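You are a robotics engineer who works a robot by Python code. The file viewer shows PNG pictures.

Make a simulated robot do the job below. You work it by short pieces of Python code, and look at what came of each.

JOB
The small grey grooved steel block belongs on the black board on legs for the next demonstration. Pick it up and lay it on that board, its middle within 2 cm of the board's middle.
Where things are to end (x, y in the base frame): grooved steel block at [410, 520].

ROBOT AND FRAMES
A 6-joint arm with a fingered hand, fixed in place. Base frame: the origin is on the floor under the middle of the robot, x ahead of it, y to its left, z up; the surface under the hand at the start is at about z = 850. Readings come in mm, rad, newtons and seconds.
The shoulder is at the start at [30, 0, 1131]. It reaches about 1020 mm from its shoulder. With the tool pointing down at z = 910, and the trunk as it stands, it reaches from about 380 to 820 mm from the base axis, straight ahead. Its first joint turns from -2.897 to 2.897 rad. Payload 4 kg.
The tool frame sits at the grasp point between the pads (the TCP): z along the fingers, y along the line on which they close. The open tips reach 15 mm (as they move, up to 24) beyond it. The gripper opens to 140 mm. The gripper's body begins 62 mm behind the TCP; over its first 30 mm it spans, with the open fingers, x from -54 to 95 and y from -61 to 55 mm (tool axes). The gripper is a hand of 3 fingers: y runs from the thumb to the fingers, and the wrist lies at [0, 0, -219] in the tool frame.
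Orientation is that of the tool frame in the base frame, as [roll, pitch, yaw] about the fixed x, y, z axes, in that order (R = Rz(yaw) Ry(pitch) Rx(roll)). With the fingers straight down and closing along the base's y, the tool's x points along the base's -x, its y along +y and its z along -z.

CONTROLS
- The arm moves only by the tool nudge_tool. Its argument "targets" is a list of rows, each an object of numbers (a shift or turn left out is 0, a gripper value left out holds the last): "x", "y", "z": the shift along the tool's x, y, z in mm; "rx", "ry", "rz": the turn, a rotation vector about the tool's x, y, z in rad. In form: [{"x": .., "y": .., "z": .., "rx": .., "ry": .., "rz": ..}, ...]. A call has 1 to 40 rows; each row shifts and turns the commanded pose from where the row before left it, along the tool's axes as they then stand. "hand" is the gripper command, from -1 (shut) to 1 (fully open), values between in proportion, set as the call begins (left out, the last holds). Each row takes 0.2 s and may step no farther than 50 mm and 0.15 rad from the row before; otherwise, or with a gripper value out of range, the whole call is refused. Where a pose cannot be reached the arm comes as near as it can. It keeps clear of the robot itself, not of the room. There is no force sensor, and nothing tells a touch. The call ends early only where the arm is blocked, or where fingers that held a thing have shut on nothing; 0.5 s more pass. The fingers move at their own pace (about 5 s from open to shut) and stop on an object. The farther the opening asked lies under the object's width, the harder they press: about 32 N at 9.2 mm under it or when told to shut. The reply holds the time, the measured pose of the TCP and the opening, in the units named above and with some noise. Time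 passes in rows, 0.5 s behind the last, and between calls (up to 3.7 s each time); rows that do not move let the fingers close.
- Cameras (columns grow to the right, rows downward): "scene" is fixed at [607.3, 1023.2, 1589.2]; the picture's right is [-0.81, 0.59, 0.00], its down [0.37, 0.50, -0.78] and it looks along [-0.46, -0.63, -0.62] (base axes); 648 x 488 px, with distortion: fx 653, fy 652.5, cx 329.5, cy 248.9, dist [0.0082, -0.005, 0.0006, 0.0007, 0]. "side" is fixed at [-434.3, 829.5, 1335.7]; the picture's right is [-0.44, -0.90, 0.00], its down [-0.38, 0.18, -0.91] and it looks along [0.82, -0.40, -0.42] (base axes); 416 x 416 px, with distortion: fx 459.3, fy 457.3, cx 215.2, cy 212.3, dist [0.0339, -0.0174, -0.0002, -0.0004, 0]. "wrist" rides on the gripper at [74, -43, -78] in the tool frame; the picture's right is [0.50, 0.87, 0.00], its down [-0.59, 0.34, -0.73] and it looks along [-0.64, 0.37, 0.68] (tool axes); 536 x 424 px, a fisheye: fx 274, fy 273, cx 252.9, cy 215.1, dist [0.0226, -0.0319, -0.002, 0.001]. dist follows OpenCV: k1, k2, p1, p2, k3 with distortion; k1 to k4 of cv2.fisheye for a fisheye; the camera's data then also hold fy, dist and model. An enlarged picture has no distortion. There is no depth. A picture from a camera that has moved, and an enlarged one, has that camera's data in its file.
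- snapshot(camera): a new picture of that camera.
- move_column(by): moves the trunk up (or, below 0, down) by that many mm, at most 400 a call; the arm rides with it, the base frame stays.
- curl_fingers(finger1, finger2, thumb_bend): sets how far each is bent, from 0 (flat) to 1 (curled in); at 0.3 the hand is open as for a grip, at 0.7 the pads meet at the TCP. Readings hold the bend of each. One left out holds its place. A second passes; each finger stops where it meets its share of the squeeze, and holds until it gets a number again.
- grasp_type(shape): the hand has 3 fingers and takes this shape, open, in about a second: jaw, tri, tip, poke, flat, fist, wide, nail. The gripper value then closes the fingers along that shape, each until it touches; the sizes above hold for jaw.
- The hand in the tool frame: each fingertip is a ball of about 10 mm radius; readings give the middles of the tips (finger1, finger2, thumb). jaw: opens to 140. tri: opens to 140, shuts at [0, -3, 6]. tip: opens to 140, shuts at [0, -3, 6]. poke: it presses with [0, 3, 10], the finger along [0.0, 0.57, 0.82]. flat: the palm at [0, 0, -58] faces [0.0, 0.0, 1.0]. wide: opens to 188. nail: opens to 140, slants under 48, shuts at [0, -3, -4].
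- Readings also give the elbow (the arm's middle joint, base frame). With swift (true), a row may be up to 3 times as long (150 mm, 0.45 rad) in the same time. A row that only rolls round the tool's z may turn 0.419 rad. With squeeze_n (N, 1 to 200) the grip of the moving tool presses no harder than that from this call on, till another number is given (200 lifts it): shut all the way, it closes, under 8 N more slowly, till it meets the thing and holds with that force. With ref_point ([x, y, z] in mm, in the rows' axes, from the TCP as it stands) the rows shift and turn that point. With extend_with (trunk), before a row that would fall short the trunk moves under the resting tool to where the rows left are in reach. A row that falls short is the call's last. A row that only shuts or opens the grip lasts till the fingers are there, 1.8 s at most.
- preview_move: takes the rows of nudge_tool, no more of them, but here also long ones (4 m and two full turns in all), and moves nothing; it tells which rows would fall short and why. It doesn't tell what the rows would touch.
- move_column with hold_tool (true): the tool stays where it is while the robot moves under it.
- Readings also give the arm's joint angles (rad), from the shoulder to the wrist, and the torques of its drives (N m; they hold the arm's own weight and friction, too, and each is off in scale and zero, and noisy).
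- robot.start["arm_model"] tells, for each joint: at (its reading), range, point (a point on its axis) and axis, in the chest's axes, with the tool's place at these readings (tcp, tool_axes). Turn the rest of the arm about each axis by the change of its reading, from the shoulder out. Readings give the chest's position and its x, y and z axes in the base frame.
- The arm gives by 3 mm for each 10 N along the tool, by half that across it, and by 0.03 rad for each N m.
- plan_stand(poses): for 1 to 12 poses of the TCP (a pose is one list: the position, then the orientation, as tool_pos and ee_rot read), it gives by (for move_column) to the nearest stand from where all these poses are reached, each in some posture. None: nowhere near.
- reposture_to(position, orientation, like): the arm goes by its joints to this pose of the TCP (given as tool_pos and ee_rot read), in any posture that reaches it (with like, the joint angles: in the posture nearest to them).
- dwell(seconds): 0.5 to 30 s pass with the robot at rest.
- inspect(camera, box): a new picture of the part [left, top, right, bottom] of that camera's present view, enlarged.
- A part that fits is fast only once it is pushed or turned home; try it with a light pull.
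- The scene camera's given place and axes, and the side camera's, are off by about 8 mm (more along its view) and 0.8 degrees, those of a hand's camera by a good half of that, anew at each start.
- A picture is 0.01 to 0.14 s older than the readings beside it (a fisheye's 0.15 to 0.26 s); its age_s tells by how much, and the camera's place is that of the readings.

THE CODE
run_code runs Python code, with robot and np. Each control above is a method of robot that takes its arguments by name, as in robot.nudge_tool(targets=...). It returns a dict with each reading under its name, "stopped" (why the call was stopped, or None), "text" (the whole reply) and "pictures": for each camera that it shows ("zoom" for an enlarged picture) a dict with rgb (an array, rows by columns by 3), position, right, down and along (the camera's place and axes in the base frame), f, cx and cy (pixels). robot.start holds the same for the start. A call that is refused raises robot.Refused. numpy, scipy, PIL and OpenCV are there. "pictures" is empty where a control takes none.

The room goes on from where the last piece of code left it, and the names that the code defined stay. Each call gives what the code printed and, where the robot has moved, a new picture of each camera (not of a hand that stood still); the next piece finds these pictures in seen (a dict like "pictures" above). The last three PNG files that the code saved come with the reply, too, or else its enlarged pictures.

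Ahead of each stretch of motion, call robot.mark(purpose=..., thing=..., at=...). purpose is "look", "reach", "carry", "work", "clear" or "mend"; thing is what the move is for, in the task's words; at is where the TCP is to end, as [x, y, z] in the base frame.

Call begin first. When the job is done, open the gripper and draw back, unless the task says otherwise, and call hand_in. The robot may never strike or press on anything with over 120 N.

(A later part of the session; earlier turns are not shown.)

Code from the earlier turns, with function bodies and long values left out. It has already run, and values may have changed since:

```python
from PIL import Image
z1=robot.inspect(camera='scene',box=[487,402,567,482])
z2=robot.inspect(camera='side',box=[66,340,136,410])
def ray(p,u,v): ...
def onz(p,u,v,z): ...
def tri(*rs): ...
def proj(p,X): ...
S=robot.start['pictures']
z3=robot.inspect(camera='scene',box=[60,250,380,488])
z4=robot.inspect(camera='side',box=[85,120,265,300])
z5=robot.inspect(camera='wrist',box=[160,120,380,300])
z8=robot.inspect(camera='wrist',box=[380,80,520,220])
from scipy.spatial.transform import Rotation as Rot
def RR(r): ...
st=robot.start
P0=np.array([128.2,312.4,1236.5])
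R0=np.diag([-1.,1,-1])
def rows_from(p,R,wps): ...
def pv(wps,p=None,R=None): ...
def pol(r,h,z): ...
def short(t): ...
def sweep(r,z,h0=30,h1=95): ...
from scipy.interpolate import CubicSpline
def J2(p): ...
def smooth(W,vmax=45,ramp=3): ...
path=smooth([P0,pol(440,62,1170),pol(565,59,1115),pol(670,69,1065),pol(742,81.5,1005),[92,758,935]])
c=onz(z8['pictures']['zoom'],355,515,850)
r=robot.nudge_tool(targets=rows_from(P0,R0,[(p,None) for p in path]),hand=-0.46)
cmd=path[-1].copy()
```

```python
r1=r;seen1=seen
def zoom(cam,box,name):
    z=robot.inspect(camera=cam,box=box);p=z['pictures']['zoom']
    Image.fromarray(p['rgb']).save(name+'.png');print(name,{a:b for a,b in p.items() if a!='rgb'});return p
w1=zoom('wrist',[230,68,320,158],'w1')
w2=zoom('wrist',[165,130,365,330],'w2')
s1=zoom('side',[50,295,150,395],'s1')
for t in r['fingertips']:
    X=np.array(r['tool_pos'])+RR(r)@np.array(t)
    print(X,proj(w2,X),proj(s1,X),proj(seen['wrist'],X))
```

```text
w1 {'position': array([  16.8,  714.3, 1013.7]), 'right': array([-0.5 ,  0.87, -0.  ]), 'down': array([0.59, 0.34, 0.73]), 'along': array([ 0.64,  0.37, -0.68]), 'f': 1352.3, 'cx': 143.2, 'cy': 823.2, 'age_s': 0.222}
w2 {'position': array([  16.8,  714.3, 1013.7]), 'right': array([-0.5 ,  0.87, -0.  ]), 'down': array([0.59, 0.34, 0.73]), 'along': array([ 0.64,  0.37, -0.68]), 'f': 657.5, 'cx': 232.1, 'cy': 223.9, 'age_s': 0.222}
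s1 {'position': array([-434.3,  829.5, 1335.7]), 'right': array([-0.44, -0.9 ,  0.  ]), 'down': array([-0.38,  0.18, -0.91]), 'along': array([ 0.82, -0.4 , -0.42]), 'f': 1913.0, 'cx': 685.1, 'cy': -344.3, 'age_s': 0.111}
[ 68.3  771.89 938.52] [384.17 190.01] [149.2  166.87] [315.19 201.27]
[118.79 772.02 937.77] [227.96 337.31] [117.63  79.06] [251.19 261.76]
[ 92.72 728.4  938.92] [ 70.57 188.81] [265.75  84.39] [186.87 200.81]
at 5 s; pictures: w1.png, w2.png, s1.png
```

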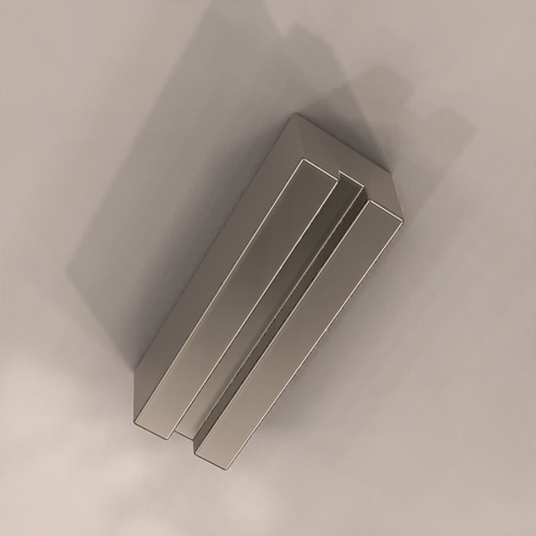

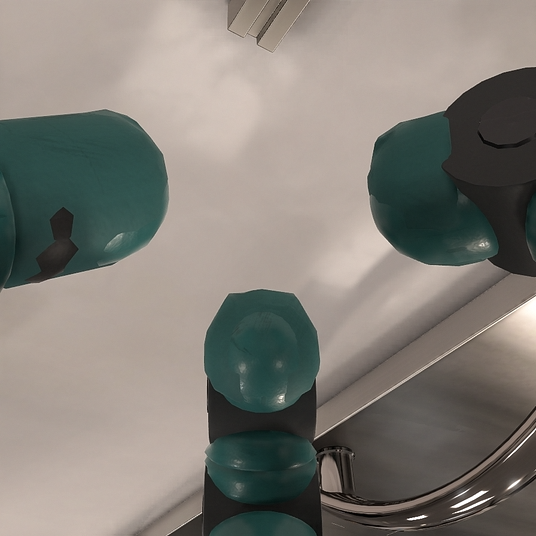

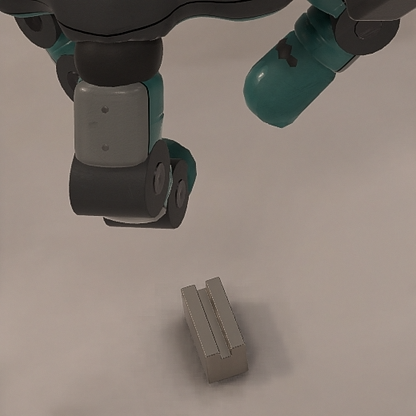

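```python
from scipy.optimize import least_squares
Z=lambda z:z['pictures']['zoom']
def mk(base,f,cx,cy):
    d={k:base[k] for k in ('position','right','down','along')};d.update(f=f,cx=cx,cy=cy);return d
z6p=mk(S['scene'],3021.9,391.2,1152.6);z7p=mk(S['side'],1598.6,-258.3,736.5)
def tipw(r,i): return np.array(r['tool_pos'])+RR(r)@np.array(r['fingertips'][i])
obs=[]
def add(cam,p,d,sig):
    for k,uv in d.items(): obs.append((cam,p,k,np.array(uv,float),sig))
add(0,Z(z1),dict(A=(253,246),B=(300,290),C=(411,206),D=(362,166),a=(242,281),b=(291,322),c=(400,241)),1.5)
add(1,Z(z2),dict(A=(218,128),B=(163,145),C=(197,243),D=(255,226),c=(202,280),d=(259,262)),1.5)
add(2,w1,dict(D=(302,157),C=(404,221),B=(226,471),A=(133,423),d=(296,112),c=(391,172),a=(134,371)),2)
add(0,Z(z3),dict(P1=(89,106),P2=(388,37),P3=(551,381)),1.2)
add(1,Z(z4),dict(P1=(335,93),P2=(389,163),P3=(26,193),P4=(32,114)),1.2)
add(2,Z(z5),dict(P1=(64,331),P2=(233,199),P3=(465,379),P4=(299,450)),1.2)
FT={}
for i in range(3): FT['s%d'%i]=tipw(st,i);FT['h%d'%i]=tipw(r1,i)
add(0,z6p,dict(s0=(541,294),s1=(138,405)),8)
add(1,z7p,dict(s0=(267,295),s1=(55,254),s2=(358,253)),5)
add(2,w2,dict(h0=(440,192),h1=(262,350),h2=(92,188)),14)
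add(1,s1,dict(h0=(166,171),h2=(278,92)),6)
def pts(x):
    bx,by,bz,yaw,L,W,H=x[18:25];P=dict(FT)
    Rb=Rot.from_euler('z',yaw).as_matrix()
    for k,(i,j) in dict(A=(1,-1),B=(1,1),C=(-1,1),D=(-1,-1)).items():
        P[k]=np.array([bx,by,bz])+Rb@[i*L/2,j*W/2,H];P[k.lower()]=np.array([bx,by,bz])+Rb@[i*L/2,j*W/2,0]
    bx,by,bz,yaw,L,W=x[25:31];Rb=Rot.from_euler('z',yaw).as_matrix()
    for k,(i,j) in dict(P1=(1,-1),P4=(1,1),P3=(-1,1),P2=(-1,-1)).items(): P[k]=np.array([bx,by,bz])+Rb@[i*L/2,j*W/2,0]
    return P
def corr(p,cam,x):
    M=np.array([p['right'],p['down'],p['along']]).T
    q=dict(p);q['position']=p['position']+M@x[6*cam:6*cam+3];M=M@Rot.from_rotvec(x[6*cam+3:6*cam+6]).as_matrix()
    q['right'],q['down'],q['along']=M.T;return q
def res(x):
    P=pts(x);o=[]
    for cam,p,k,uv,sig in obs: o+=list((proj(corr(p,cam,x),P[k])-uv)/sig)
    o+=list(x[:18]/np.array([5,5,10,.01,.01,.01]*2+[3,3,5,.007,.007,.007]))
    o+=[(x[20]-850)/5,(x[25]-410)/4,(x[26]-520)/4]
    return np.array(o)
x0=np.r_[np.zeros(18),88,758,850,0,35,13,12,410,520,1000,-.25,200,300]
def fit():
    global X
    s=least_squares(res,x0,x_scale='jac');X=s.x;sd=np.sqrt(np.diag(np.linalg.inv(s.jac.T@s.jac)))
    np.set_printoptions(precision=3)
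    print('cost',s.cost,len(s.fun));print(X[:18].reshape(3,6));print('block',X[18:25],sd[18:25]);print('board',X[25:31],sd[25:31])
    P=pts(X)
    for cam,p,k,uv,sig in obs:
        e=proj(corr(p,cam,X),P[k])-uv
        if np.abs(e).max()>1.2*sig: print(cam,k,e)
fit()
```

```text
cost 14.484551438010996 103
[[-0.318  4.291  5.089  0.005  0.007 -0.013]
 [ 0.102  1.9   -8.4    0.006 -0.001  0.009]
 [-5.015 -1.093  6.809 -0.005 -0.001 -0.003]]
block [ 82.014 760.959 850.498   0.002  35.688  13.246  11.91 ] [1.291 0.896 1.381 0.004 0.246 0.143 0.233]
board [ 409.906  520.703 1003.706   -0.252  197.483  299.732] [1.525 1.121 1.189 0.003 0.952 0.92 ]
1 D [-1.067 -1.904]
2 c [0.219 2.406]
at 5 s; pictures: none, as the robot has not moved
```

```python
def tool(r,Xw): return RR(r).T@(np.array(Xw)-np.array(r['tool_pos']))
cw=corr(w2,2,X);cs=corr(s1,1,X);cW=corr(seen1['wrist'],2,X)
k=tri(ray(cw,510,122),ray(cs,180,198));print('distal joint face',k,tool(r1,k[0]))
k2=tri(ray(cW,433,200),ray(cs,159,178));print('mid joint face',k2,tool(r1,k2[0]))
for a_,b_ in (((92,188),(278,92)),((440,192),(166,171))):
    k=tri(ray(cw,*a_),ray(cs,*b_));print(k,tool(r1,k[0]))
w3=zoom('wrist',[295,125,445,275],'w3')
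w4=zoom('wrist',[95,125,245,275],'w4')
from PIL import ImageDraw
for nm,p,i in (('w3',w3,0),('w4',w4,2)):
    im=Image.fromarray(p['rgb']);d=ImageDraw.Draw(im);c=corr(p,2,X)
    t=np.array(r1['fingertips'][i]);u=np.array([t[0],t[1],0]);u/=np.linalg.norm(u)
    W_=lambda q:tuple(proj(c,np.array(r1['tool_pos'])+RR(r1)@q))
    d.line([W_(t+10*(np.cos(a)*u+np.sin(a)*np.array([0,0,1]))) for a in np.linspace(0,6.283,40)],fill='yellow')
    d.line([W_(u*10+[0,0,6]),W_(u*70+[0,0,6])],fill='red');im.save(nm+'.png')
print(pv([([82,766.5,878],None),([82,766.5,853],None)],cmd))
print(pv([([80,766.5,878],None),([80,766.5,853],None)],cmd))
```

```text
distal joint face (array([ 51.592, 769.998, 940.134]), [0.6, 0.6]) [41.406 12.719 -5.6  ]
mid joint face (array([ 36.746, 776.875, 961.339]), [0.4, 0.4]) [ 56.27   19.592 -26.794]
(array([ 92.911, 727.966, 937.828]), [0.5, 0.5]) [  0.11  -29.336  -3.31 ]
(array([ 65.724, 771.058, 940.471]), [0.4, 0.4]) [27.274 13.77  -5.952]
w3 {'position': array([  16.8,  714.3, 1013.7]), 'right': array([-0.5  ,  0.866, -0.002]), 'down': array([0.587, 0.34 , 0.735]), 'along': array([ 0.637,  0.366, -0.678]), 'f': 735.7, 'cx': -114.3, 'cy': 322.1, 'age_s': 0.222}
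w4 {'position': array([  16.8,  714.3, 1013.7]), 'right': array([-0.5  ,  0.866, -0.002]), 'down': array([0.587, 0.34 , 0.735]), 'along': array([ 0.637,  0.366, -0.678]), 'f': 828.2, 'cx': 559.6, 'cy': 324.3, 'age_s': 0.222}
every row is in reach
every row is in reach
at 5 s; pictures: scene, wrist, side, w3.png, w4.png
```

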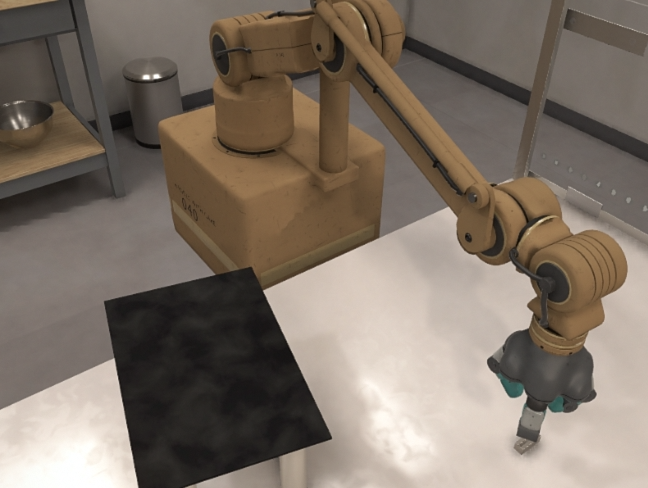

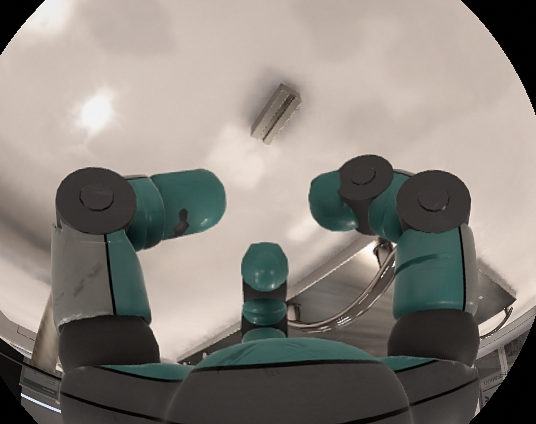

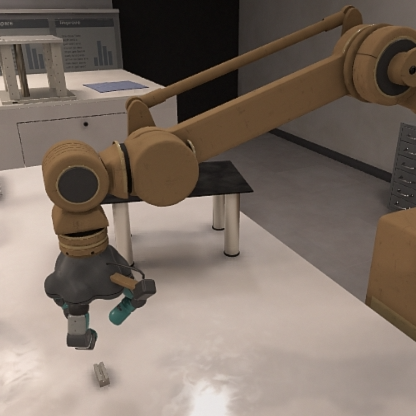

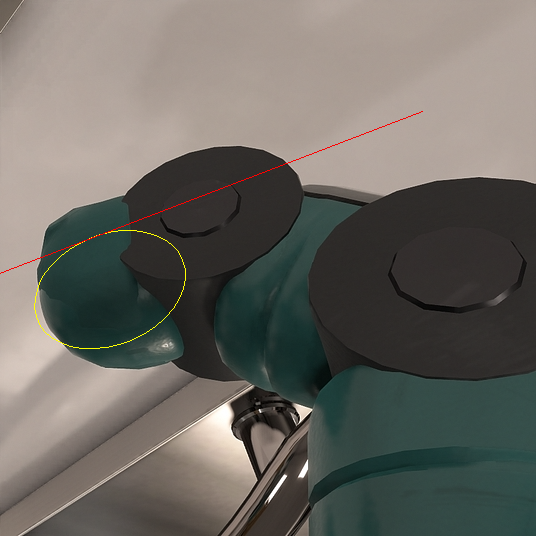

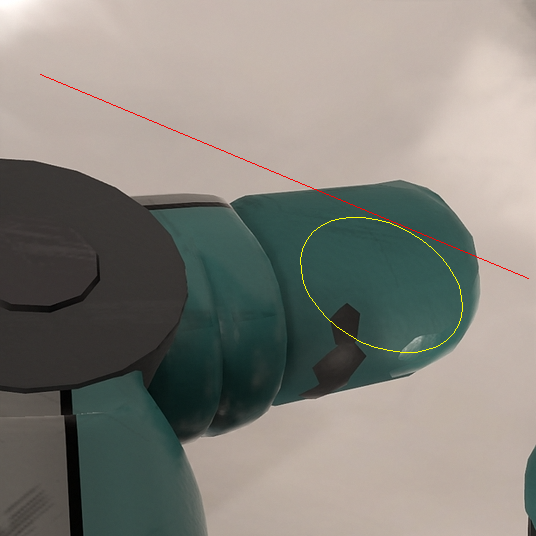

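```python
off=np.array(st['tool_pos'])-S['wrist']['position']
for i in range(3): FT['h%d'%i]=tipw(r1,i)+(w1['position']+off-np.array(r1['tool_pos']))
fit()
def go(W,vmax=45,ramp=3,**kw):
    global cmd
    p=smooth([cmd]+list(W),vmax,ramp)
    t=pv([(q,None) for q in p],cmd);assert t.startswith('every'),t
    r=robot.nudge_tool(targets=rows_from(cmd,R0,[(q,None) for q in p]),**kw);cmd=p[-1].copy();print(r['stopped'],r['text']);return r
gx,gy=round(X[18]+0.4,1),round(X[19]+5.5+0.7,1)
robot.mark(purpose='reach',thing='grooved steel block',at=[gx,gy,857])
r2=go([[gx,gy,874]],vmax=20,ramp=2)
w5=zoom('wrist',[165,95,365,295],'w5')
s2=zoom('side',[60,320,150,410],'s2')
c2=zoom('scene',[480,395,580,475],'c2')
```

```text
cost 13.603575610749848 103
[[ 0.12   4.416  5.157  0.005  0.007 -0.014]
 [ 0.256  2.266 -8.996  0.006 -0.001  0.008]
 [-4.393 -1.861  6.398 -0.005 -0.002 -0.003]]
block [ 81.105 761.009 850.208   0.003  35.703  13.249  11.906] [1.286 0.894 1.38  0.004 0.246 0.143 0.233]
board [ 409.399  520.813 1003.281   -0.251  197.639  299.811] [1.524 1.121 1.189 0.003 0.953 0.92 ]
1 D [-1.042 -1.859]
None clock: 7.1
tool_pos: [81.5, 768.2, 872.9]
ee_rot: [-3.141, -0.001, -3.141]
grip_width: 37.5
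shape: nail
bend: [0.7, 0.7, 0.53]
fingertips: [[24.7, 14.6, -4.0], [-25.8, 14.7, -3.3], [0.3, -28.9, -4.4]]
joint angles: [-1.504, 1.356, 0.0, 1.923, 0.0, 1.571, -0.066]
joint torques: [1.16, -29.32, -0.82, -11.25, 0.09, -0.15, -0.08]
elbow: [51.0, 356.6, 1207.3]
joints allow a turn about the tool's z of: [2.967, -2.793]
trunk travel left (down, up): [-130.0, 460.0]
chest position: [-0.7, 0.1, 1131.1]
chest axes: [[1.0, 0.0, 0.0], [0.0, 1.0, -0.0003], [0.0, 0.0003, 1.0]]
w5 {'position': array([  6.6, 727.7, 949.9]), 'right': array([-0.5  ,  0.866, -0.   ]), 'down': array([0.588, 0.339, 0.734]), 'along': array([ 0.636,  0.367, -0.679]), 'f': 654.0, 'cx': 232.1, 'cy': 326.8, 'age_s': 0.216}
s2 {'position': array([-434.3,  829.5, 1335.7]), 'right': array([-0.437, -0.899,  0.   ]), 'down': array([-0.377,  0.183, -0.908]), 'along': array([ 0.816, -0.397, -0.42 ]), 'f': 2129.4, 'cx': 716.0, 'cy': -499.1, 'age_s': 0.105}
c2 {'position': array([ 607.3, 1023.2, 1589.2]), 'right': array([-0.807,  0.591,  0.   ]), 'down': array([ 0.367,  0.501, -0.784]), 'along': array([-0.463, -0.632, -0.621]), 'f': 3985.8, 'cx': -896.9, 'cy': -890.3, 'age_s': 0.104}
at 7 s; pictures: scene, wrist, side, w5.png, s2.png, c2.png
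```

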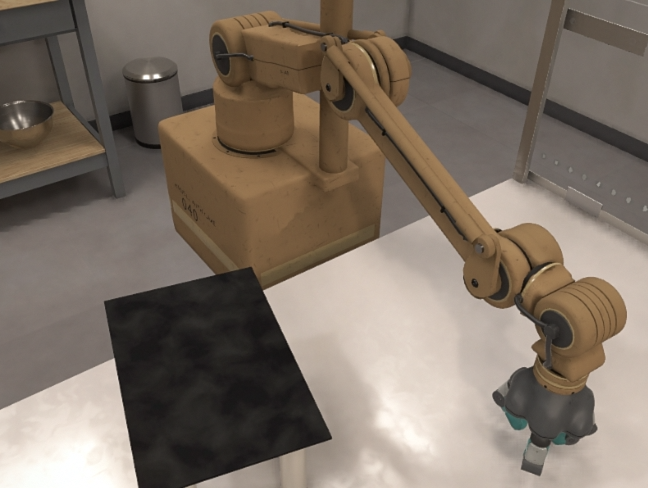

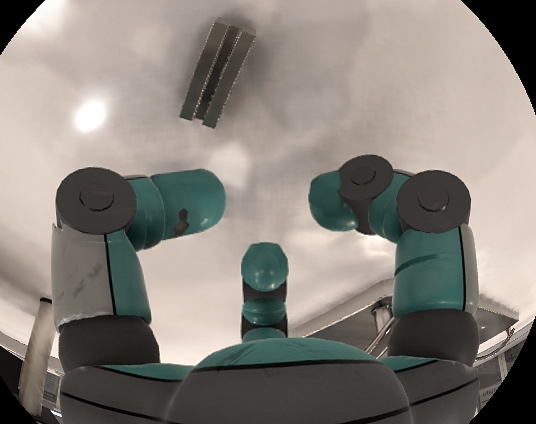

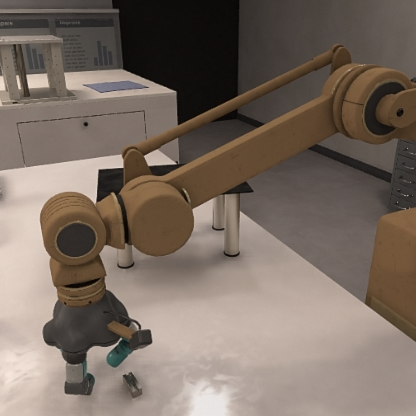

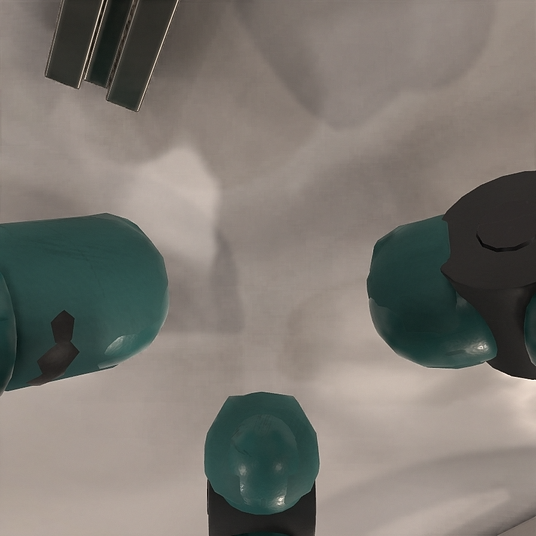

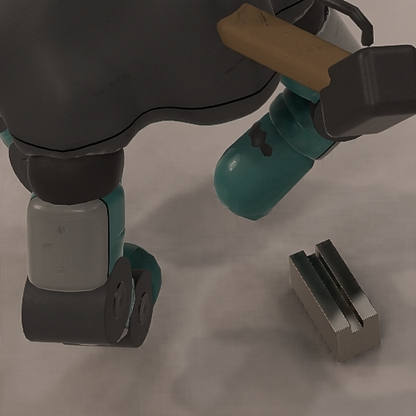

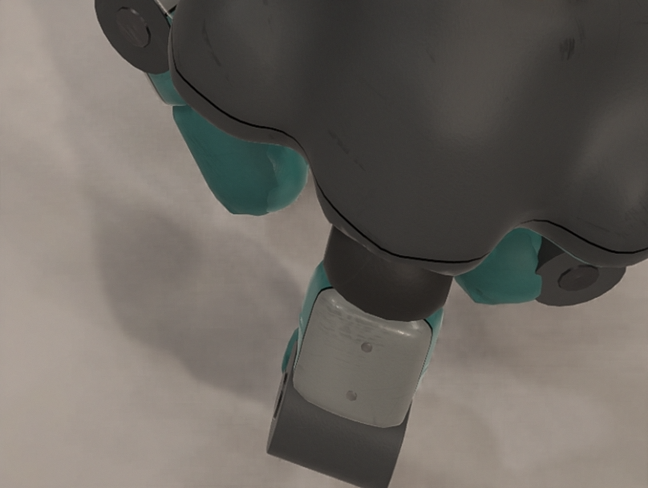

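```python
w6=zoom('wrist',[153,7,283,137],'w6')
s3=zoom('side',[98,346,168,416],'s3')
sn=robot.snapshot(camera='wrist');print(sn['text'],sn['pictures']['wrist']['position'])
```

```text
w6 {'position': array([  6.6, 727.7, 949.9]), 'right': array([-0.5  ,  0.866, -0.   ]), 'down': array([0.588, 0.339, 0.734]), 'along': array([ 0.636,  0.367, -0.679]), 'f': 741.5, 'cx': 397.2, 'cy': 754.4, 'age_s': 0.216}
s3 {'position': array([-434.3,  829.5, 1335.7]), 'right': array([-0.437, -0.899,  0.   ]), 'down': array([-0.377,  0.183, -0.908]), 'along': array([ 0.816, -0.397, -0.42 ]), 'f': 2739.4, 'cx': 695.5, 'cy': -796.9, 'age_s': 0.105}
taken [  6.6 727.7 949.9]
at 7 s; pictures: w6.png, s3.png
```

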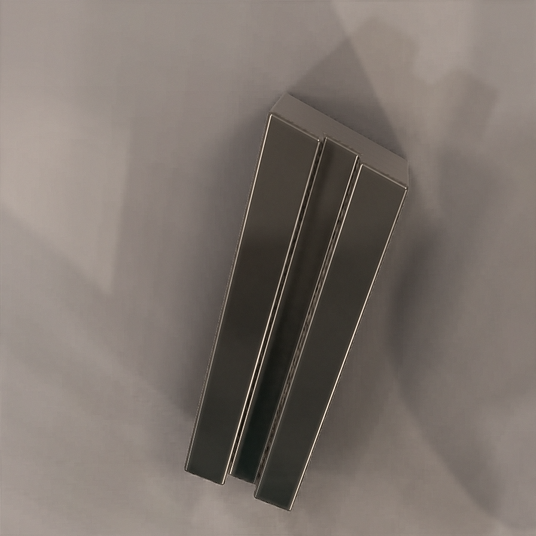

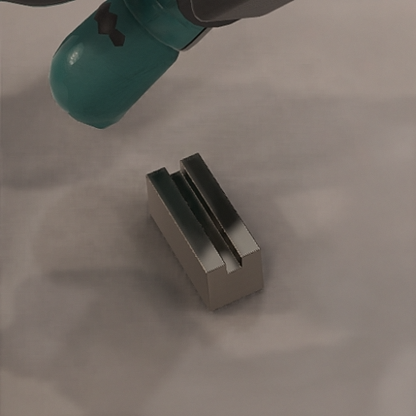

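```python
dw=dict(D=(270,112),C=(408,188),B=(291,511),A=(184,470));ds=dict(A=(197,152),B=(146,174),C=(206,272),D=(260,247))
Q={}
for k in dw:
    Q[k],e=tri(ray(corr(w6,2,X),*dw[k]),ray(corr(s3,1,X),*ds[k]));print(k,Q[k],e,onz(corr(w6,2,X),*dw[k],862.1),onz(corr(s3,1,X),*ds[k],862.1))
ctr=sum(Q.values())/4;ax=Q['A']+Q['B']-Q['C']-Q['D'];print(ctr,np.degrees(np.arctan2(ax[1],ax[0])),np.degrees(np.arctan2(ctr[1],ctr[0]-30)))
print(cmd,w6['position']+off)
for x in (80,77,75,72,68,60,50):
    print(x,pv([([x,736,876],None)],cmd))
```

```text
D [ 25.319 719.898 862.292] [1.0, 1.0] [ 25.563 720.849 862.1  ] [ 25.313 718.886 862.1  ]
C [ 23.883 732.824 862.212] [0.8, 0.8] [ 24.178 733.548 862.1  ] [ 23.625 732.121 862.1  ]
B [ 56.553 736.746 864.835] [0.3, 0.3] [ 58.345 737.392 862.1  ] [ 59.136 735.978 862.1  ]
A [ 57.835 724.194 865.061] [0.5, 0.5] [ 59.822 724.569 862.1  ] [ 60.665 723.118 862.1  ]
[ 40.898 728.416 863.6  ] 7.185215239613603 89.14288241845851
[ 81.5 767.2 874. ] [ 81.  770.7 870.8]
80 every row is in reach
77 every row is in reach
75 would fall short: row 1 (row 1: the arm would meet the robot's body; short by 4.0 mm and 0.0 rad; no clear posture reaches the last pose from here; it does with the tool turned by [0.192, 0.192, 0.0] rad about the base axes; with extend_with the robot looks for a place from which the rows are in reach)
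72 would fall short: row 1 (row 1: the arm would meet the robot's body; short by 16.0 mm and 0.0 rad; no clear posture reaches the last pose from here; it does with the tool turned by [0.192, 0.192, 0.0] rad about the base axes; with extend_with the robot looks for a place from which the rows are in reach)
68 would fall short: row 1 (row 1: the arm would meet the robot's body; short by 23.0 mm and 0.0 rad; no clear posture reaches the last pose from here; it does with the tool turned by [0.192, 0.192, 0.0] rad about the base axes; with extend_with the robot looks for a place from which the rows are in reach)
60 would fall short: row 1 (row 1: the arm would meet the robot's body; short by 31.0 mm and 0.0 rad; no clear posture reaches the last pose from here; it does with the tool turned by [0.0, 0.262, 0.0] rad about the base axes; with extend_with the robot looks for a place from which the rows are in reach)
50 would fall short: row 1 (row 1: the arm would meet the robot's body; short by 39.0 mm and 0.0 rad; no clear posture reaches the last pose from here; it does with the tool turned by [0.0, 0.262, 0.0] rad about the base axes; with extend_with the robot looks for a place from which the rows are in reach)
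at 7 s; pictures: scene, wrist, side
```

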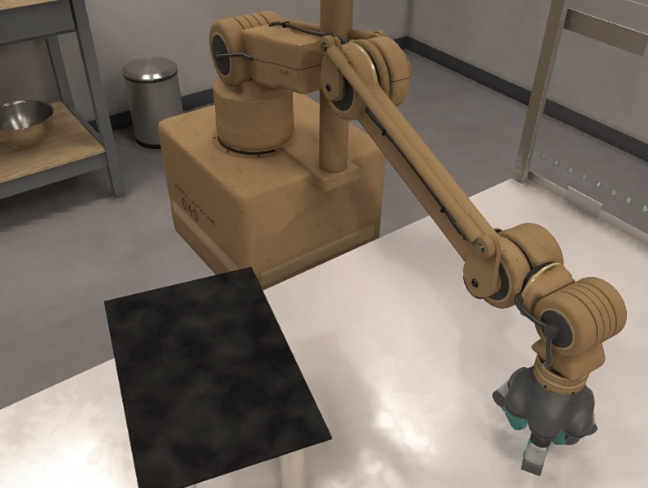

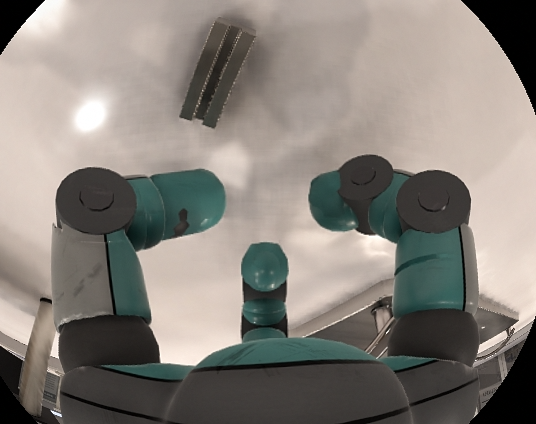

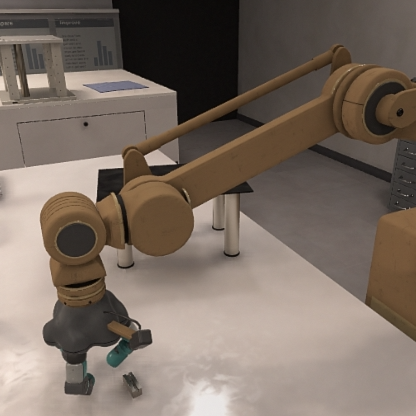

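```python
from scipy.spatial.transform import Slerp
B=np.array([42.0,728.8]);byaw=np.radians(6.5)
def Rg(tilt,yaw): return Rot.from_euler('z',yaw).as_matrix()@Rot.from_euler('y',np.radians(tilt)).as_matrix()@Rot.from_euler('z',-np.pi/2).as_matrix()@R0
R1=Rg(8,byaw);print(R1,R1@[0,-50,14],R1@[9,5,6],R1@[0,0,-219])
u=np.array([np.cos(byaw),np.sin(byaw)])
fm=R1@[0,5,6]
G=np.r_[B+u*(17.85+9.7+3.5),860.5]-fm
H=G+[0,0,25];print(G,H)
Rc=R0.copy()
w=np.array([.35,.7]+[1]*8+[.7,.35]);s=np.cumsum(w)/w.sum()
sl=Slerp([0,1],Rot.from_matrix([Rc,R1]))
wps=[(np.r_[cmd[:2]+(H[:2]-cmd[:2])*t,cmd[2]+(H[2]-cmd[2])*(1-(1-t)**4)],sl(min(t,1)).as_matrix()) for t in s]
rows=rows_from(cmd,Rc,wps);print(max(np.linalg.norm([q['rx'],q['ry'],q['rz']]) for q in rows))
t=pv(wps+[(G-[0,0,4],None)],cmd,Rc);print(t);assert t.startswith('every')
robot.mark(purpose='reach',thing='grooved steel block',at=[float(v) for v in G])
r3=robot.nudge_tool(targets=rows,squeeze_n=10);cmd,Rc=H.copy(),R1.copy();print(r3['stopped'],r3['text'])
assert r3['stopped'] is None and r3['tool_pos'][2]>885
r4=robot.curl_fingers(finger1=0.7,finger2=0.7,thumb_bend=0.40);print(r4['text'])
w7=zoom('wrist',[110,70,350,290],'w7')
s4=zoom('side',[75,316,175,416],'s4')
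c4=zoom('scene',[480,370,590,460],'c4')
```

```text
[[-0.113  0.984 -0.138]
 [ 0.994  0.112 -0.016]
 [ 0.    -0.139 -0.99 ]] [-51.131  -5.826  -6.905] [ 3.071  9.408 -6.637] [ 30.283   3.45  216.869]
[ 68.761 731.849 867.137] [ 68.761 731.849 892.137]
0.14483169446324087
every row is in reach
None clock: 9.8
tool_pos: [69.9, 732.4, 892.1]
ee_rot: [-2.996, 0.0, 1.683]
grip_width: 37.5
shape: nail
bend: [0.7, 0.7, 0.53]
fingertips: [[24.7, 14.6, -4.0], [-25.8, 14.7, -3.3], [0.3, -28.9, -4.4]]
joint angles: [-1.475, 1.204, 0.0, 2.044, 0.143, 1.6, 1.365]
joint torques: [0.75, -27.49, -0.6, -10.49, 0.25, 0.05, -0.04]
elbow: [61.3, 338.5, 1264.2]
joints allow a turn about the tool's z of: [1.571, -4.363]
trunk travel left (down, up): [-130.0, 460.0]
chest position: [-0.6, 0.2, 1131.1]
chest axes: [[1.0, 0.0, 0.0], [0.0, 1.0, -0.0004], [0.0, 0.0004, 1.0]]
clock: 11.1
tool_pos: [69.7, 732.4, 892.1]
ee_rot: [-2.996, 0.0, 1.686]
grip_width: 57.3
shape: fingers
bend: [0.74, 0.74, 0.43]
fingertips: [[18.7, 10.0, -2.4], [-17.9, 10.0, -2.5], [-0.6, -59.0, 4.7]]
joint angles: [-1.477, 1.204, 0.0, 2.044, 0.141, 1.6, 1.363]
joint torques: [0.8, -27.39, -0.58, -10.66, 0.27, -0.06, 0.09]
elbow: [61.3, 338.5, 1264.2]
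trunk travel left (down, up): [-130.0, 460.0]
chest position: [-0.6, 0.2, 1131.1]
chest axes: [[1.0, 0.0, -0.0001], [0.0, 1.0, -0.0004], [0.0001, 0.0004, 1.0]]
w7 {'position': array([ 28.2, 802.4, 976.1]), 'right': array([ 0.794,  0.595, -0.127]), 'down': array([ 0.508, -0.533,  0.676]), 'along': array([ 0.334, -0.602, -0.726]), 'f': 509.2, 'cx': 327.1, 'cy': 355.8, 'age_s': 0.202}
s4 {'position': array([-434.3,  829.5, 1335.7]), 'right': array([-0.437, -0.899,  0.   ]), 'down': array([-0.377,  0.183, -0.908]), 'along': array([ 0.816, -0.397, -0.42 ]), 'f': 1916.2, 'cx': 582.2, 'cy': -432.7, 'age_s': 0.091}
c4 {'position': array([ 607.3, 1023.2, 1589.2]), 'right': array([-0.807,  0.591,  0.   ]), 'down': array([ 0.367,  0.501, -0.784]), 'along': array([-0.463, -0.632, -0.621]), 'f': 3539.3, 'cx': -787.2, 'cy': -655.2, 'age_s': 0.09}
at 11 s; pictures: scene, wrist, side, w7.png, s4.png, c4.png
```

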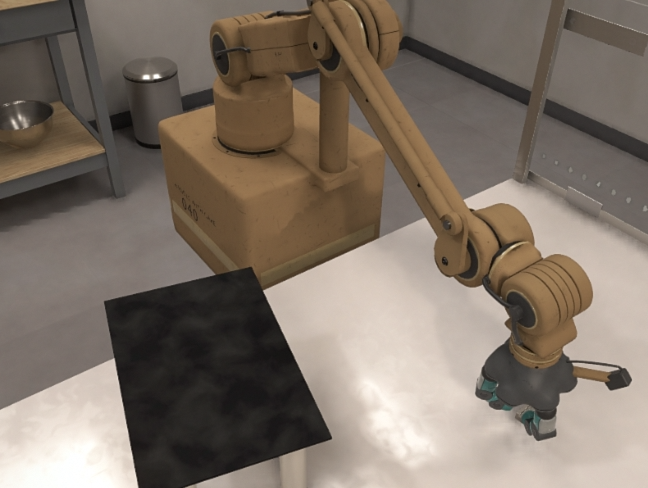

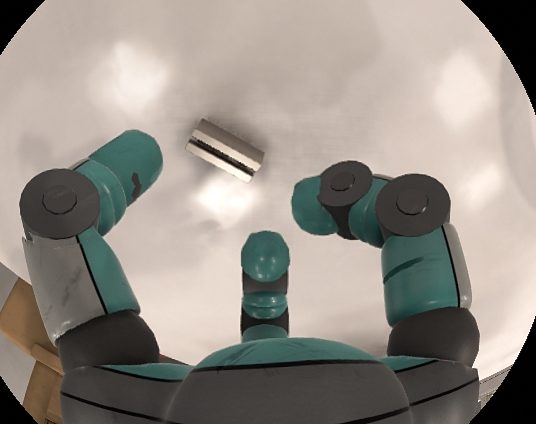

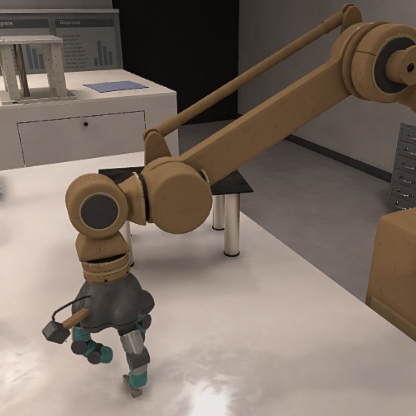

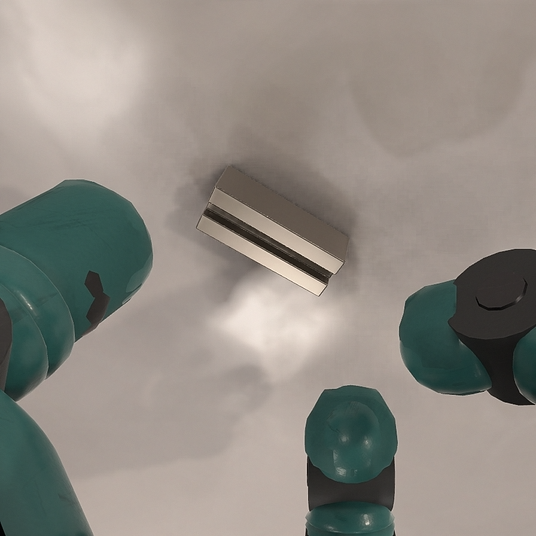

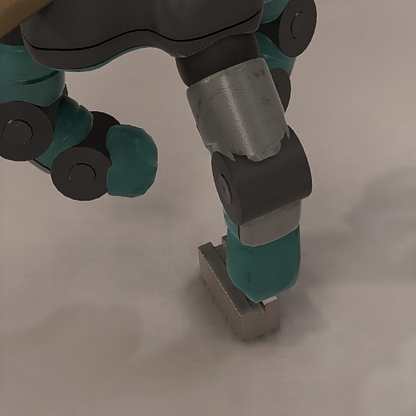

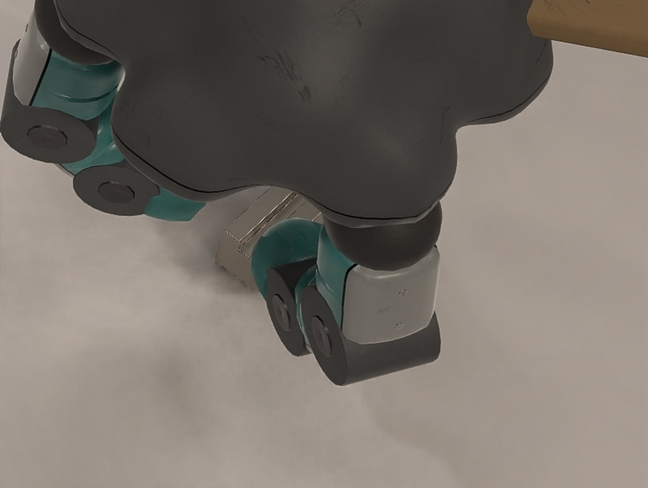

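```python
r5=robot.dwell(seconds=1.0);print(r5['text'])
w7=zoom('wrist',[110,70,350,290],'w7')
s4=zoom('side',[75,316,175,416],'s4')
```

```text
clock: 12.1
tool_pos: [69.7, 732.3, 892.1]
ee_rot: [-2.996, 0.0, 1.686]
grip_width: 55.3
shape: fingers
bend: [0.77, 0.77, 0.4]
fingertips: [[11.1, 6.2, -3.2], [-11.0, 6.4, -3.6], [0.6, -63.0, 5.7]]
joint angles: [-1.477, 1.204, 0.0, 2.044, 0.141, 1.602, 1.363]
joint torques: [0.82, -27.78, -0.6, -10.42, 0.27, -0.05, 0.08]
elbow: [61.3, 338.5, 1264.2]
trunk travel left (down, up): [-130.0, 460.0]
chest position: [-0.6, 0.2, 1131.1]
chest axes: [[1.0, 0.0, -0.0001], [0.0, 1.0, -0.0004], [0.0001, 0.0004, 1.0]]
w7 {'position': array([ 28.2, 802.4, 976.1]), 'right': array([ 0.794,  0.595, -0.127]), 'down': array([ 0.508, -0.533,  0.676]), 'along': array([ 0.334, -0.602, -0.726]), 'f': 509.2, 'cx': 327.1, 'cy': 355.8, 'age_s': 0.232}
s4 {'position': array([-434.3,  829.5, 1335.7]), 'right': array([-0.437, -0.899,  0.   ]), 'down': array([-0.377,  0.183, -0.908]), 'along': array([ 0.816, -0.397, -0.42 ]), 'f': 1916.2, 'cx': 582.2, 'cy': -432.7, 'age_s': 0.088}
at 12 s; pictures: scene, wrist, side, w7.png, s4.png
```

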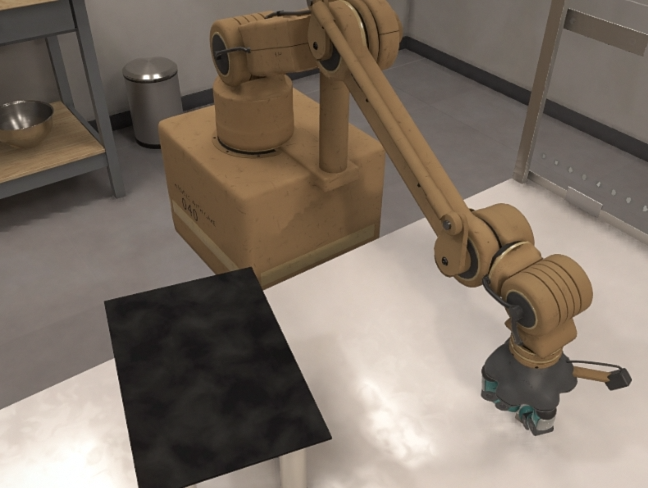

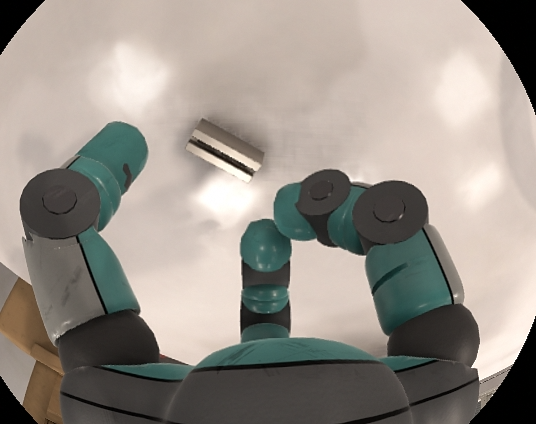

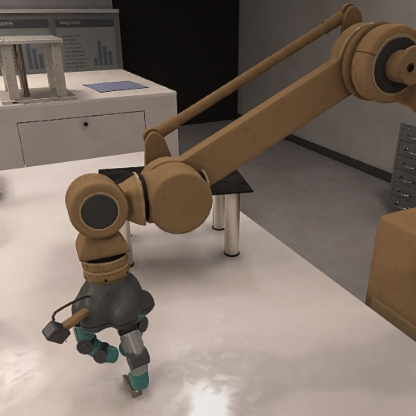

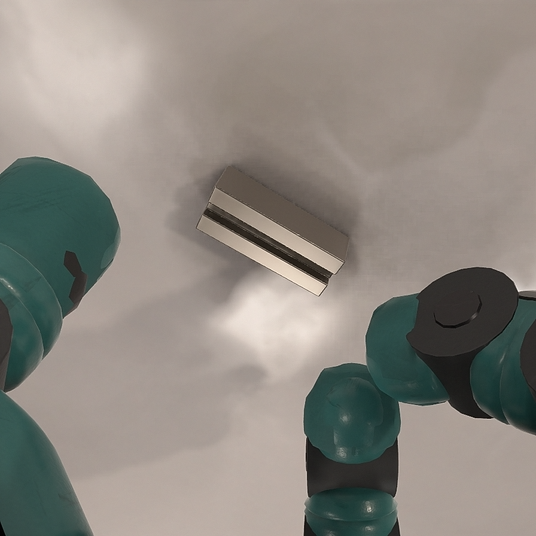

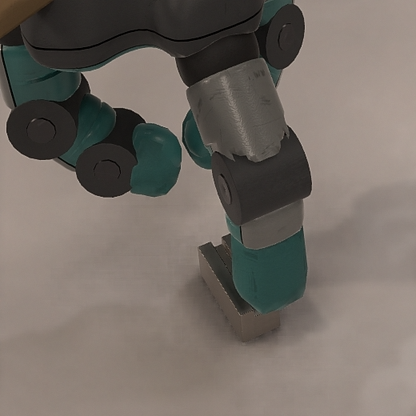

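```python
w8=zoom('wrist',[175,100,275,200],'w8')
w9=zoom('wrist',[230,150,370,290],'w9')
c5=zoom('scene',[475,380,575,455],'c5')
```

```text
w8 {'position': array([ 28.2, 802.4, 976.1]), 'right': array([ 0.794,  0.595, -0.127]), 'down': array([ 0.508, -0.533,  0.676]), 'along': array([ 0.334, -0.602, -0.726]), 'f': 1325.1, 'cx': 416.6, 'cy': 609.4, 'age_s': 0.232}
w9 {'position': array([ 28.2, 802.4, 976.1]), 'right': array([ 0.794,  0.595, -0.127]), 'down': array([ 0.508, -0.533,  0.676]), 'along': array([ 0.334, -0.602, -0.726]), 'f': 961.2, 'cx': 84.9, 'cy': 248.2, 'age_s': 0.232}
c5 {'position': array([ 607.3, 1023.2, 1589.2]), 'right': array([-0.807,  0.591,  0.   ]), 'down': array([ 0.367,  0.501, -0.784]), 'along': array([-0.463, -0.632, -0.621]), 'f': 4243.7, 'cx': -943.6, 'cy': -850.2, 'age_s': 0.086}
at 12 s; pictures: w8.png, w9.png, c5.png
```

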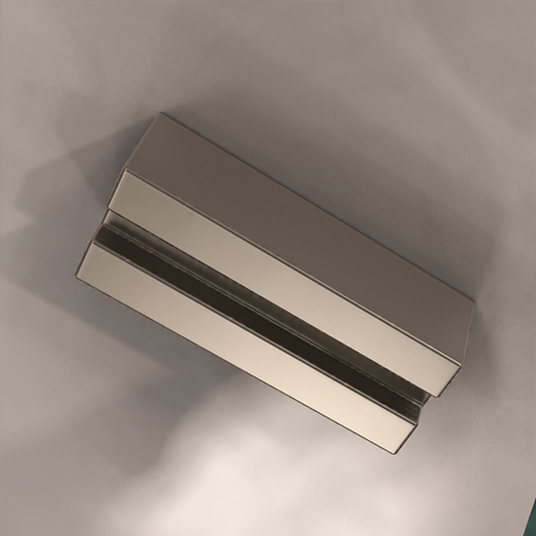

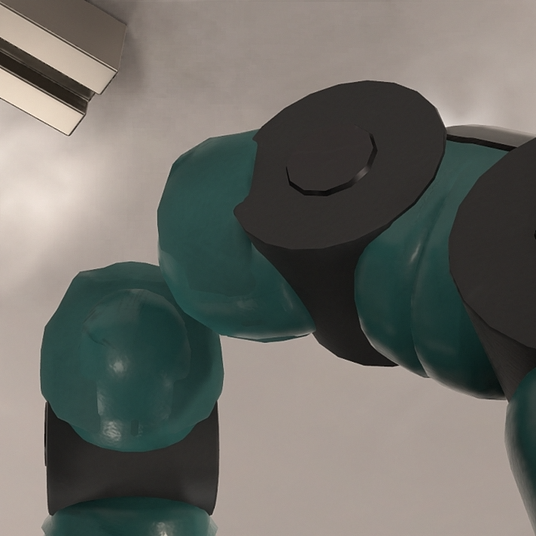

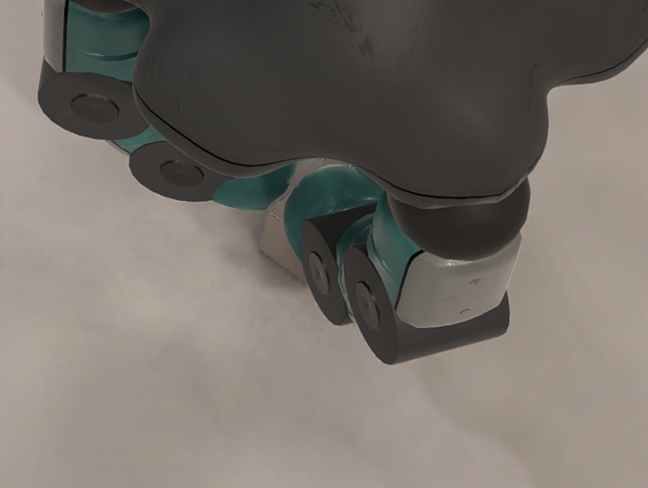

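```python
pts0=pts
def pts(x):
    P=pts0(x);bx,by,yaw=x[31:34];bz=x[20];L,W,Hh=x[22:25];Rb=Rot.from_euler('z',yaw).as_matrix()
    for k,(i,j) in dict(A=(1,-1),B=(1,1),C=(-1,1),D=(-1,-1)).items():
        P['n'+k]=np.array([bx,by,bz])+Rb@[i*L/2,j*W/2,Hh];P['n'+k.lower()]=np.array([bx,by,bz])+Rb@[i*L/2,j*W/2,0]
    P['K']=x[34:37]
    return P
add(2,w6,{'n'+k:v for k,v in dw.items()},6)
add(1,s3,{'n'+k:v for k,v in ds.items()},1.5)
add(2,w8,dict(nC=(124,168),nD=(75,276),nB=(463,364),nA=(395,455),nc=(160,110),nb=(476,301)),3)
add(0,c4,dict(nA=(225,231),na=(216,262)),2)
for i in range(3): FT['g%d'%i]=tipw(r5,i)
add(2,w9,dict(g0=(260,237),g1=(131,355)),14);add(2,w7,dict(g2=(50,225)),10)
add(1,s4,dict(g0=(152,162),g2=(273,279)),6)
add(2,w9,dict(K=(331,158)),5);add(1,s4,dict(K=(103,170)),1.5)
x0=np.r_[X,42,729,.11,88,760,893];fit()
print('block now',X[31:33],np.degrees(X[33]),'knuckle',tool(r5,X[34:37]))
P=pts(X)
for k in ('nA','nB','nC','nD','na','nb','nc','nd'): print(k,P[k],tool(r5,P[k]))
for i in range(3): print(FT['g%d'%i])
for a_,b_ in (((w9,260,237),(152,162)),((w7,50,225),(273,279))):
    k=tri(ray(corr(a_[0],2,X),*a_[1:]),ray(corr(s4,1,X),*b_));print(k,tool(r5,k[0]))
```

```text
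cost 33.30894873176561 149
[[ 0.767  3.033  7.383  0.005  0.007 -0.014]
 [-1.098  4.161 -6.294  0.009  0.001  0.007]
 [-6.119 -1.213  3.979 -0.004  0.002 -0.001]]
block [ 80.397 759.573 852.178   0.003  35.622  13.192  11.912] [0.216 0.222 0.797 0.004 0.19  0.116 0.204]
board [ 408.024  520.265 1004.932   -0.251  197.227  299.211] [0.977 0.922 1.027 0.003 0.904 0.84 ]
1 c [1.987 2.143]
2 c [-0.221  2.958]
2 P3 [-0.217 -1.609]
1 h0 [-7.266  3.59 ]
2 nD [-8.284 -8.951]
2 nA [-8.136  4.264]
2 g2 [23.714  2.1  ]
1 g0 [-2.758 -8.355]
1 g2 [ -8.347 -10.542]
block now [ 41.841 726.694] 6.346278749188471 knuckle [28.101  1.678 -6.782]
nA [ 60.272 722.107 864.09 ] [-9.041 -6.362 29.242]
nB [ 58.814 735.218 864.09 ] [ 4.15  -6.304 29.234]
nC [ 23.41  731.281 864.09 ] [  4.308 -41.549  34.402]
nD [ 24.868 718.17  864.09 ] [ -8.883 -41.607  34.41 ]
na [ 60.272 722.107 852.178] [-9.041 -4.634 41.028]
nb [ 58.814 735.218 852.178] [ 4.15  -4.576 41.02 ]
nc [ 23.41  731.281 852.178] [  4.308 -39.821  46.188]
nd [ 24.868 718.17  852.178] [ -8.883 -39.879  46.196]
[ 74.979 744.085 894.367]
[ 77.774 722.161 894.733]
[  6.889 725.636 895.6  ]
(array([ 76.835, 743.078, 889.348]), [0.3, 0.3]) [9.886 8.638 1.515]
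(array([  2.856, 723.799, 895.249]), [0.9, 0.9]) [ -0.761 -67.122   6.659]
at 12 s; pictures: none, as the robot has not moved
```

```python
def go(W,vmax=45,ramp=3,**kw):
    global cmd
    p=smooth([cmd]+list(W),vmax,ramp)
    t=pv([(q,None) for q in p],cmd,Rc);assert t.startswith('every'),t
    r=robot.nudge_tool(targets=rows_from(cmd,Rc,[(q,None) for q in p]),**kw);cmd=p[-1].copy();print(r['stopped'],r['text']);return r
n=np.array([-u[1],u[0]])
G=cmd+np.r_[-3.3*u-2.2*n,-33]
robot.mark(purpose='reach',thing='grooved steel block',at=[float(v) for v in G])
r6=go([G],vmax=9,ramp=3)
w7=zoom('wrist',[100,90,340,310],'w7')
s4=zoom('side',[85,336,165,416],'s4')
```

```text
None clock: 13.6
tool_pos: [65.6, 729.7, 862.6]
ee_rot: [-2.998, -0.003, 1.687]
grip_width: 53.2
shape: fingers
bend: [0.76, 0.76, 0.4]
fingertips: [[7.9, 5.2, 0.1], [-8.5, 4.8, -0.6], [0.6, -63.0, 5.7]]
joint angles: [-1.48, 1.25, 0.0, 2.091, 0.141, 1.599, 1.367]
joint torques: [-0.4, -24.28, -0.92, -6.47, 0.29, 0.55, 0.0]
elbow: [63.5, 343.8, 1247.2]
joints allow a turn about the tool's z of: [1.571, -4.363]
trunk travel left (down, up): [-130.0, 460.0]
chest position: [-0.6, -0.6, 1131.3]
chest axes: [[1.0, -0.0002, -0.0001], [0.0002, 1.0, 0.0004], [0.0001, -0.0004, 1.0]]
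w7 {'position': array([ 26.3, 799.8, 946.1]), 'right': array([ 0.795,  0.594, -0.123]), 'down': array([ 0.504, -0.534,  0.678]), 'along': array([ 0.338, -0.601, -0.724]), 'f': 519.6, 'cx': 352.0, 'cy': 307.0, 'age_s': 0.21}
s4 {'position': array([-434.3,  829.5, 1335.7]), 'right': array([-0.437, -0.899,  0.   ]), 'down': array([-0.377,  0.183, -0.908]), 'along': array([ 0.816, -0.397, -0.42 ]), 'f': 2398.7, 'cx': 676.3, 'cy': -645.9, 'age_s': 0.099}
at 14 s; pictures: scene, wrist, side, w7.png, s4.png
```

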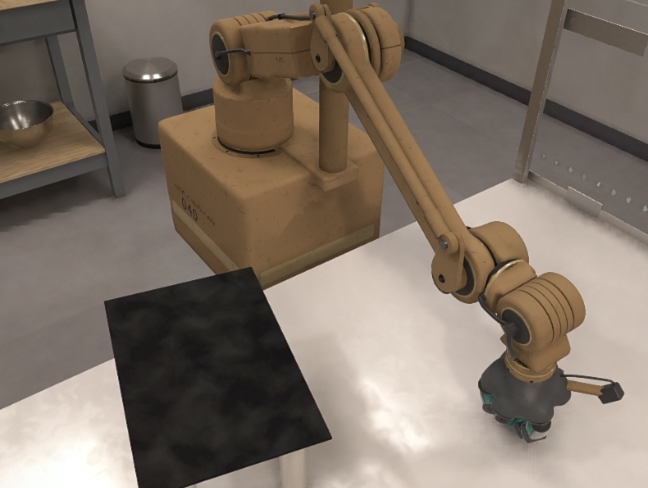

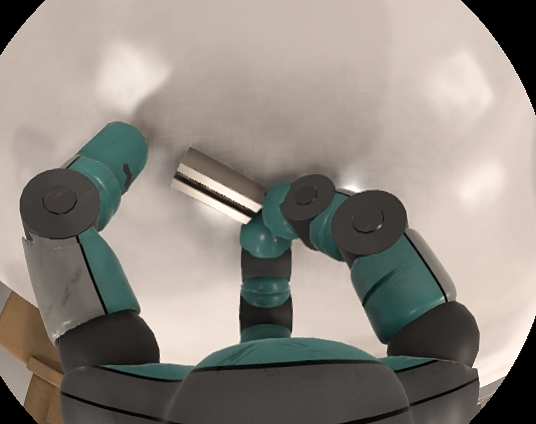

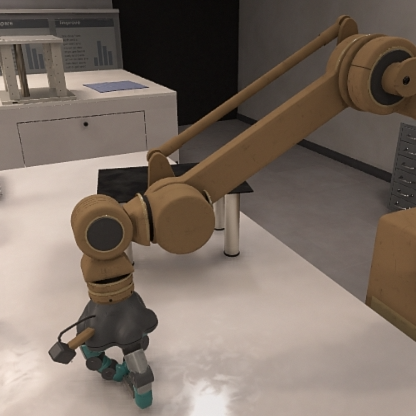

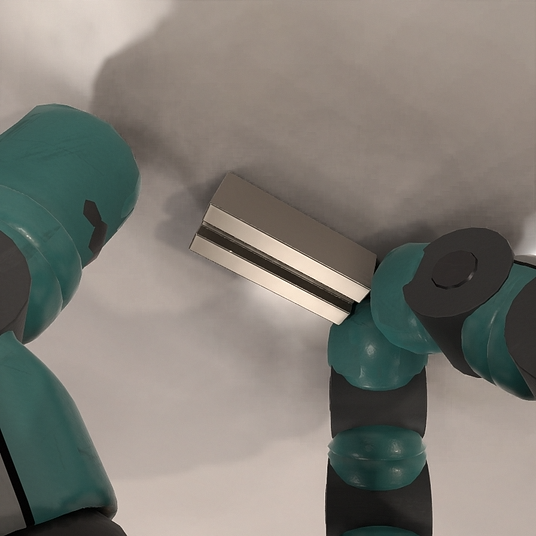

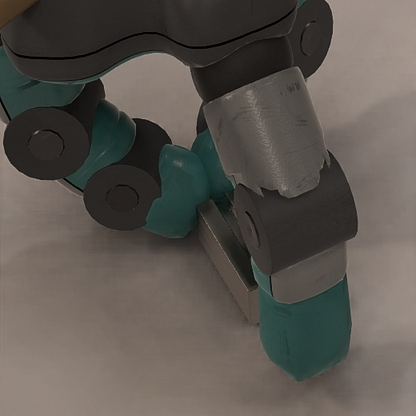

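```python
r7=robot.curl_fingers(thumb_bend=0.6);print(r7['text'])
r8=robot.dwell(seconds=0.6);print(r8['text'])
w7=zoom('wrist',[100,90,340,310],'w7')
s4=zoom('side',[85,336,165,416],'s4')
```

```text
clock: 14.7
tool_pos: [65.4, 729.6, 863.0]
ee_rot: [-2.998, -0.003, 1.687]
grip_width: 37.9
shape: fingers
bend: [0.76, 0.76, 0.53]
fingertips: [[7.4, 4.2, 0.9], [-7.9, 4.9, 0.4], [-0.2, -47.5, 8.4]]
joint angles: [-1.48, 1.246, 0.0, 2.093, 0.14, 1.599, 1.367]
joint torques: [0.26, -24.47, -0.85, -6.88, 0.22, 0.48, 0.08]
elbow: [60.3, 345.1, 1247.5]
trunk travel left (down, up): [-130.0, 460.0]
chest position: [-0.6, -0.6, 1131.2]
chest axes: [[1.0, 0.0, -0.0001], [0.0, 1.0, 0.0004], [0.0001, -0.0004, 1.0]]
clock: 15.3
tool_pos: [65.9, 730.5, 864.3]
ee_rot: [-2.998, -0.003, 1.687]
grip_width: 37.2
shape: fingers
bend: [0.75, 0.75, 0.53]
fingertips: [[7.8, 3.3, 0.8], [-7.9, 4.9, 0.4], [-0.2, -47.5, 8.4]]
joint angles: [-1.48, 1.246, 0.0, 2.091, 0.14, 1.599, 1.367]
joint torques: [0.06, -23.75, -0.59, -6.28, 0.21, 0.46, 0.0]
elbow: [60.3, 345.1, 1247.5]
trunk travel left (down, up): [-130.0, 460.0]
chest position: [-0.0, -0.5, 1131.3]
chest axes: [[1.0, 0.0, -0.0001], [0.0, 1.0, 0.0005], [0.0001, -0.0005, 1.0]]
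w7 {'position': array([ 25.8, 800.2, 947.3]), 'right': array([ 0.794,  0.595, -0.121]), 'down': array([ 0.504, -0.534,  0.679]), 'along': array([ 0.339, -0.6  , -0.725]), 'f': 519.6, 'cx': 352.0, 'cy': 307.0, 'age_s': 0.204}
s4 {'position': array([-434.3,  829.5, 1335.7]), 'right': array([-0.437, -0.899,  0.   ]), 'down': array([-0.377,  0.183, -0.908]), 'along': array([ 0.816, -0.397, -0.42 ]), 'f': 2398.7, 'cx': 676.3, 'cy': -645.9, 'age_s': 0.093}
at 15 s; pictures: scene, wrist, side, w7.png, s4.png
```

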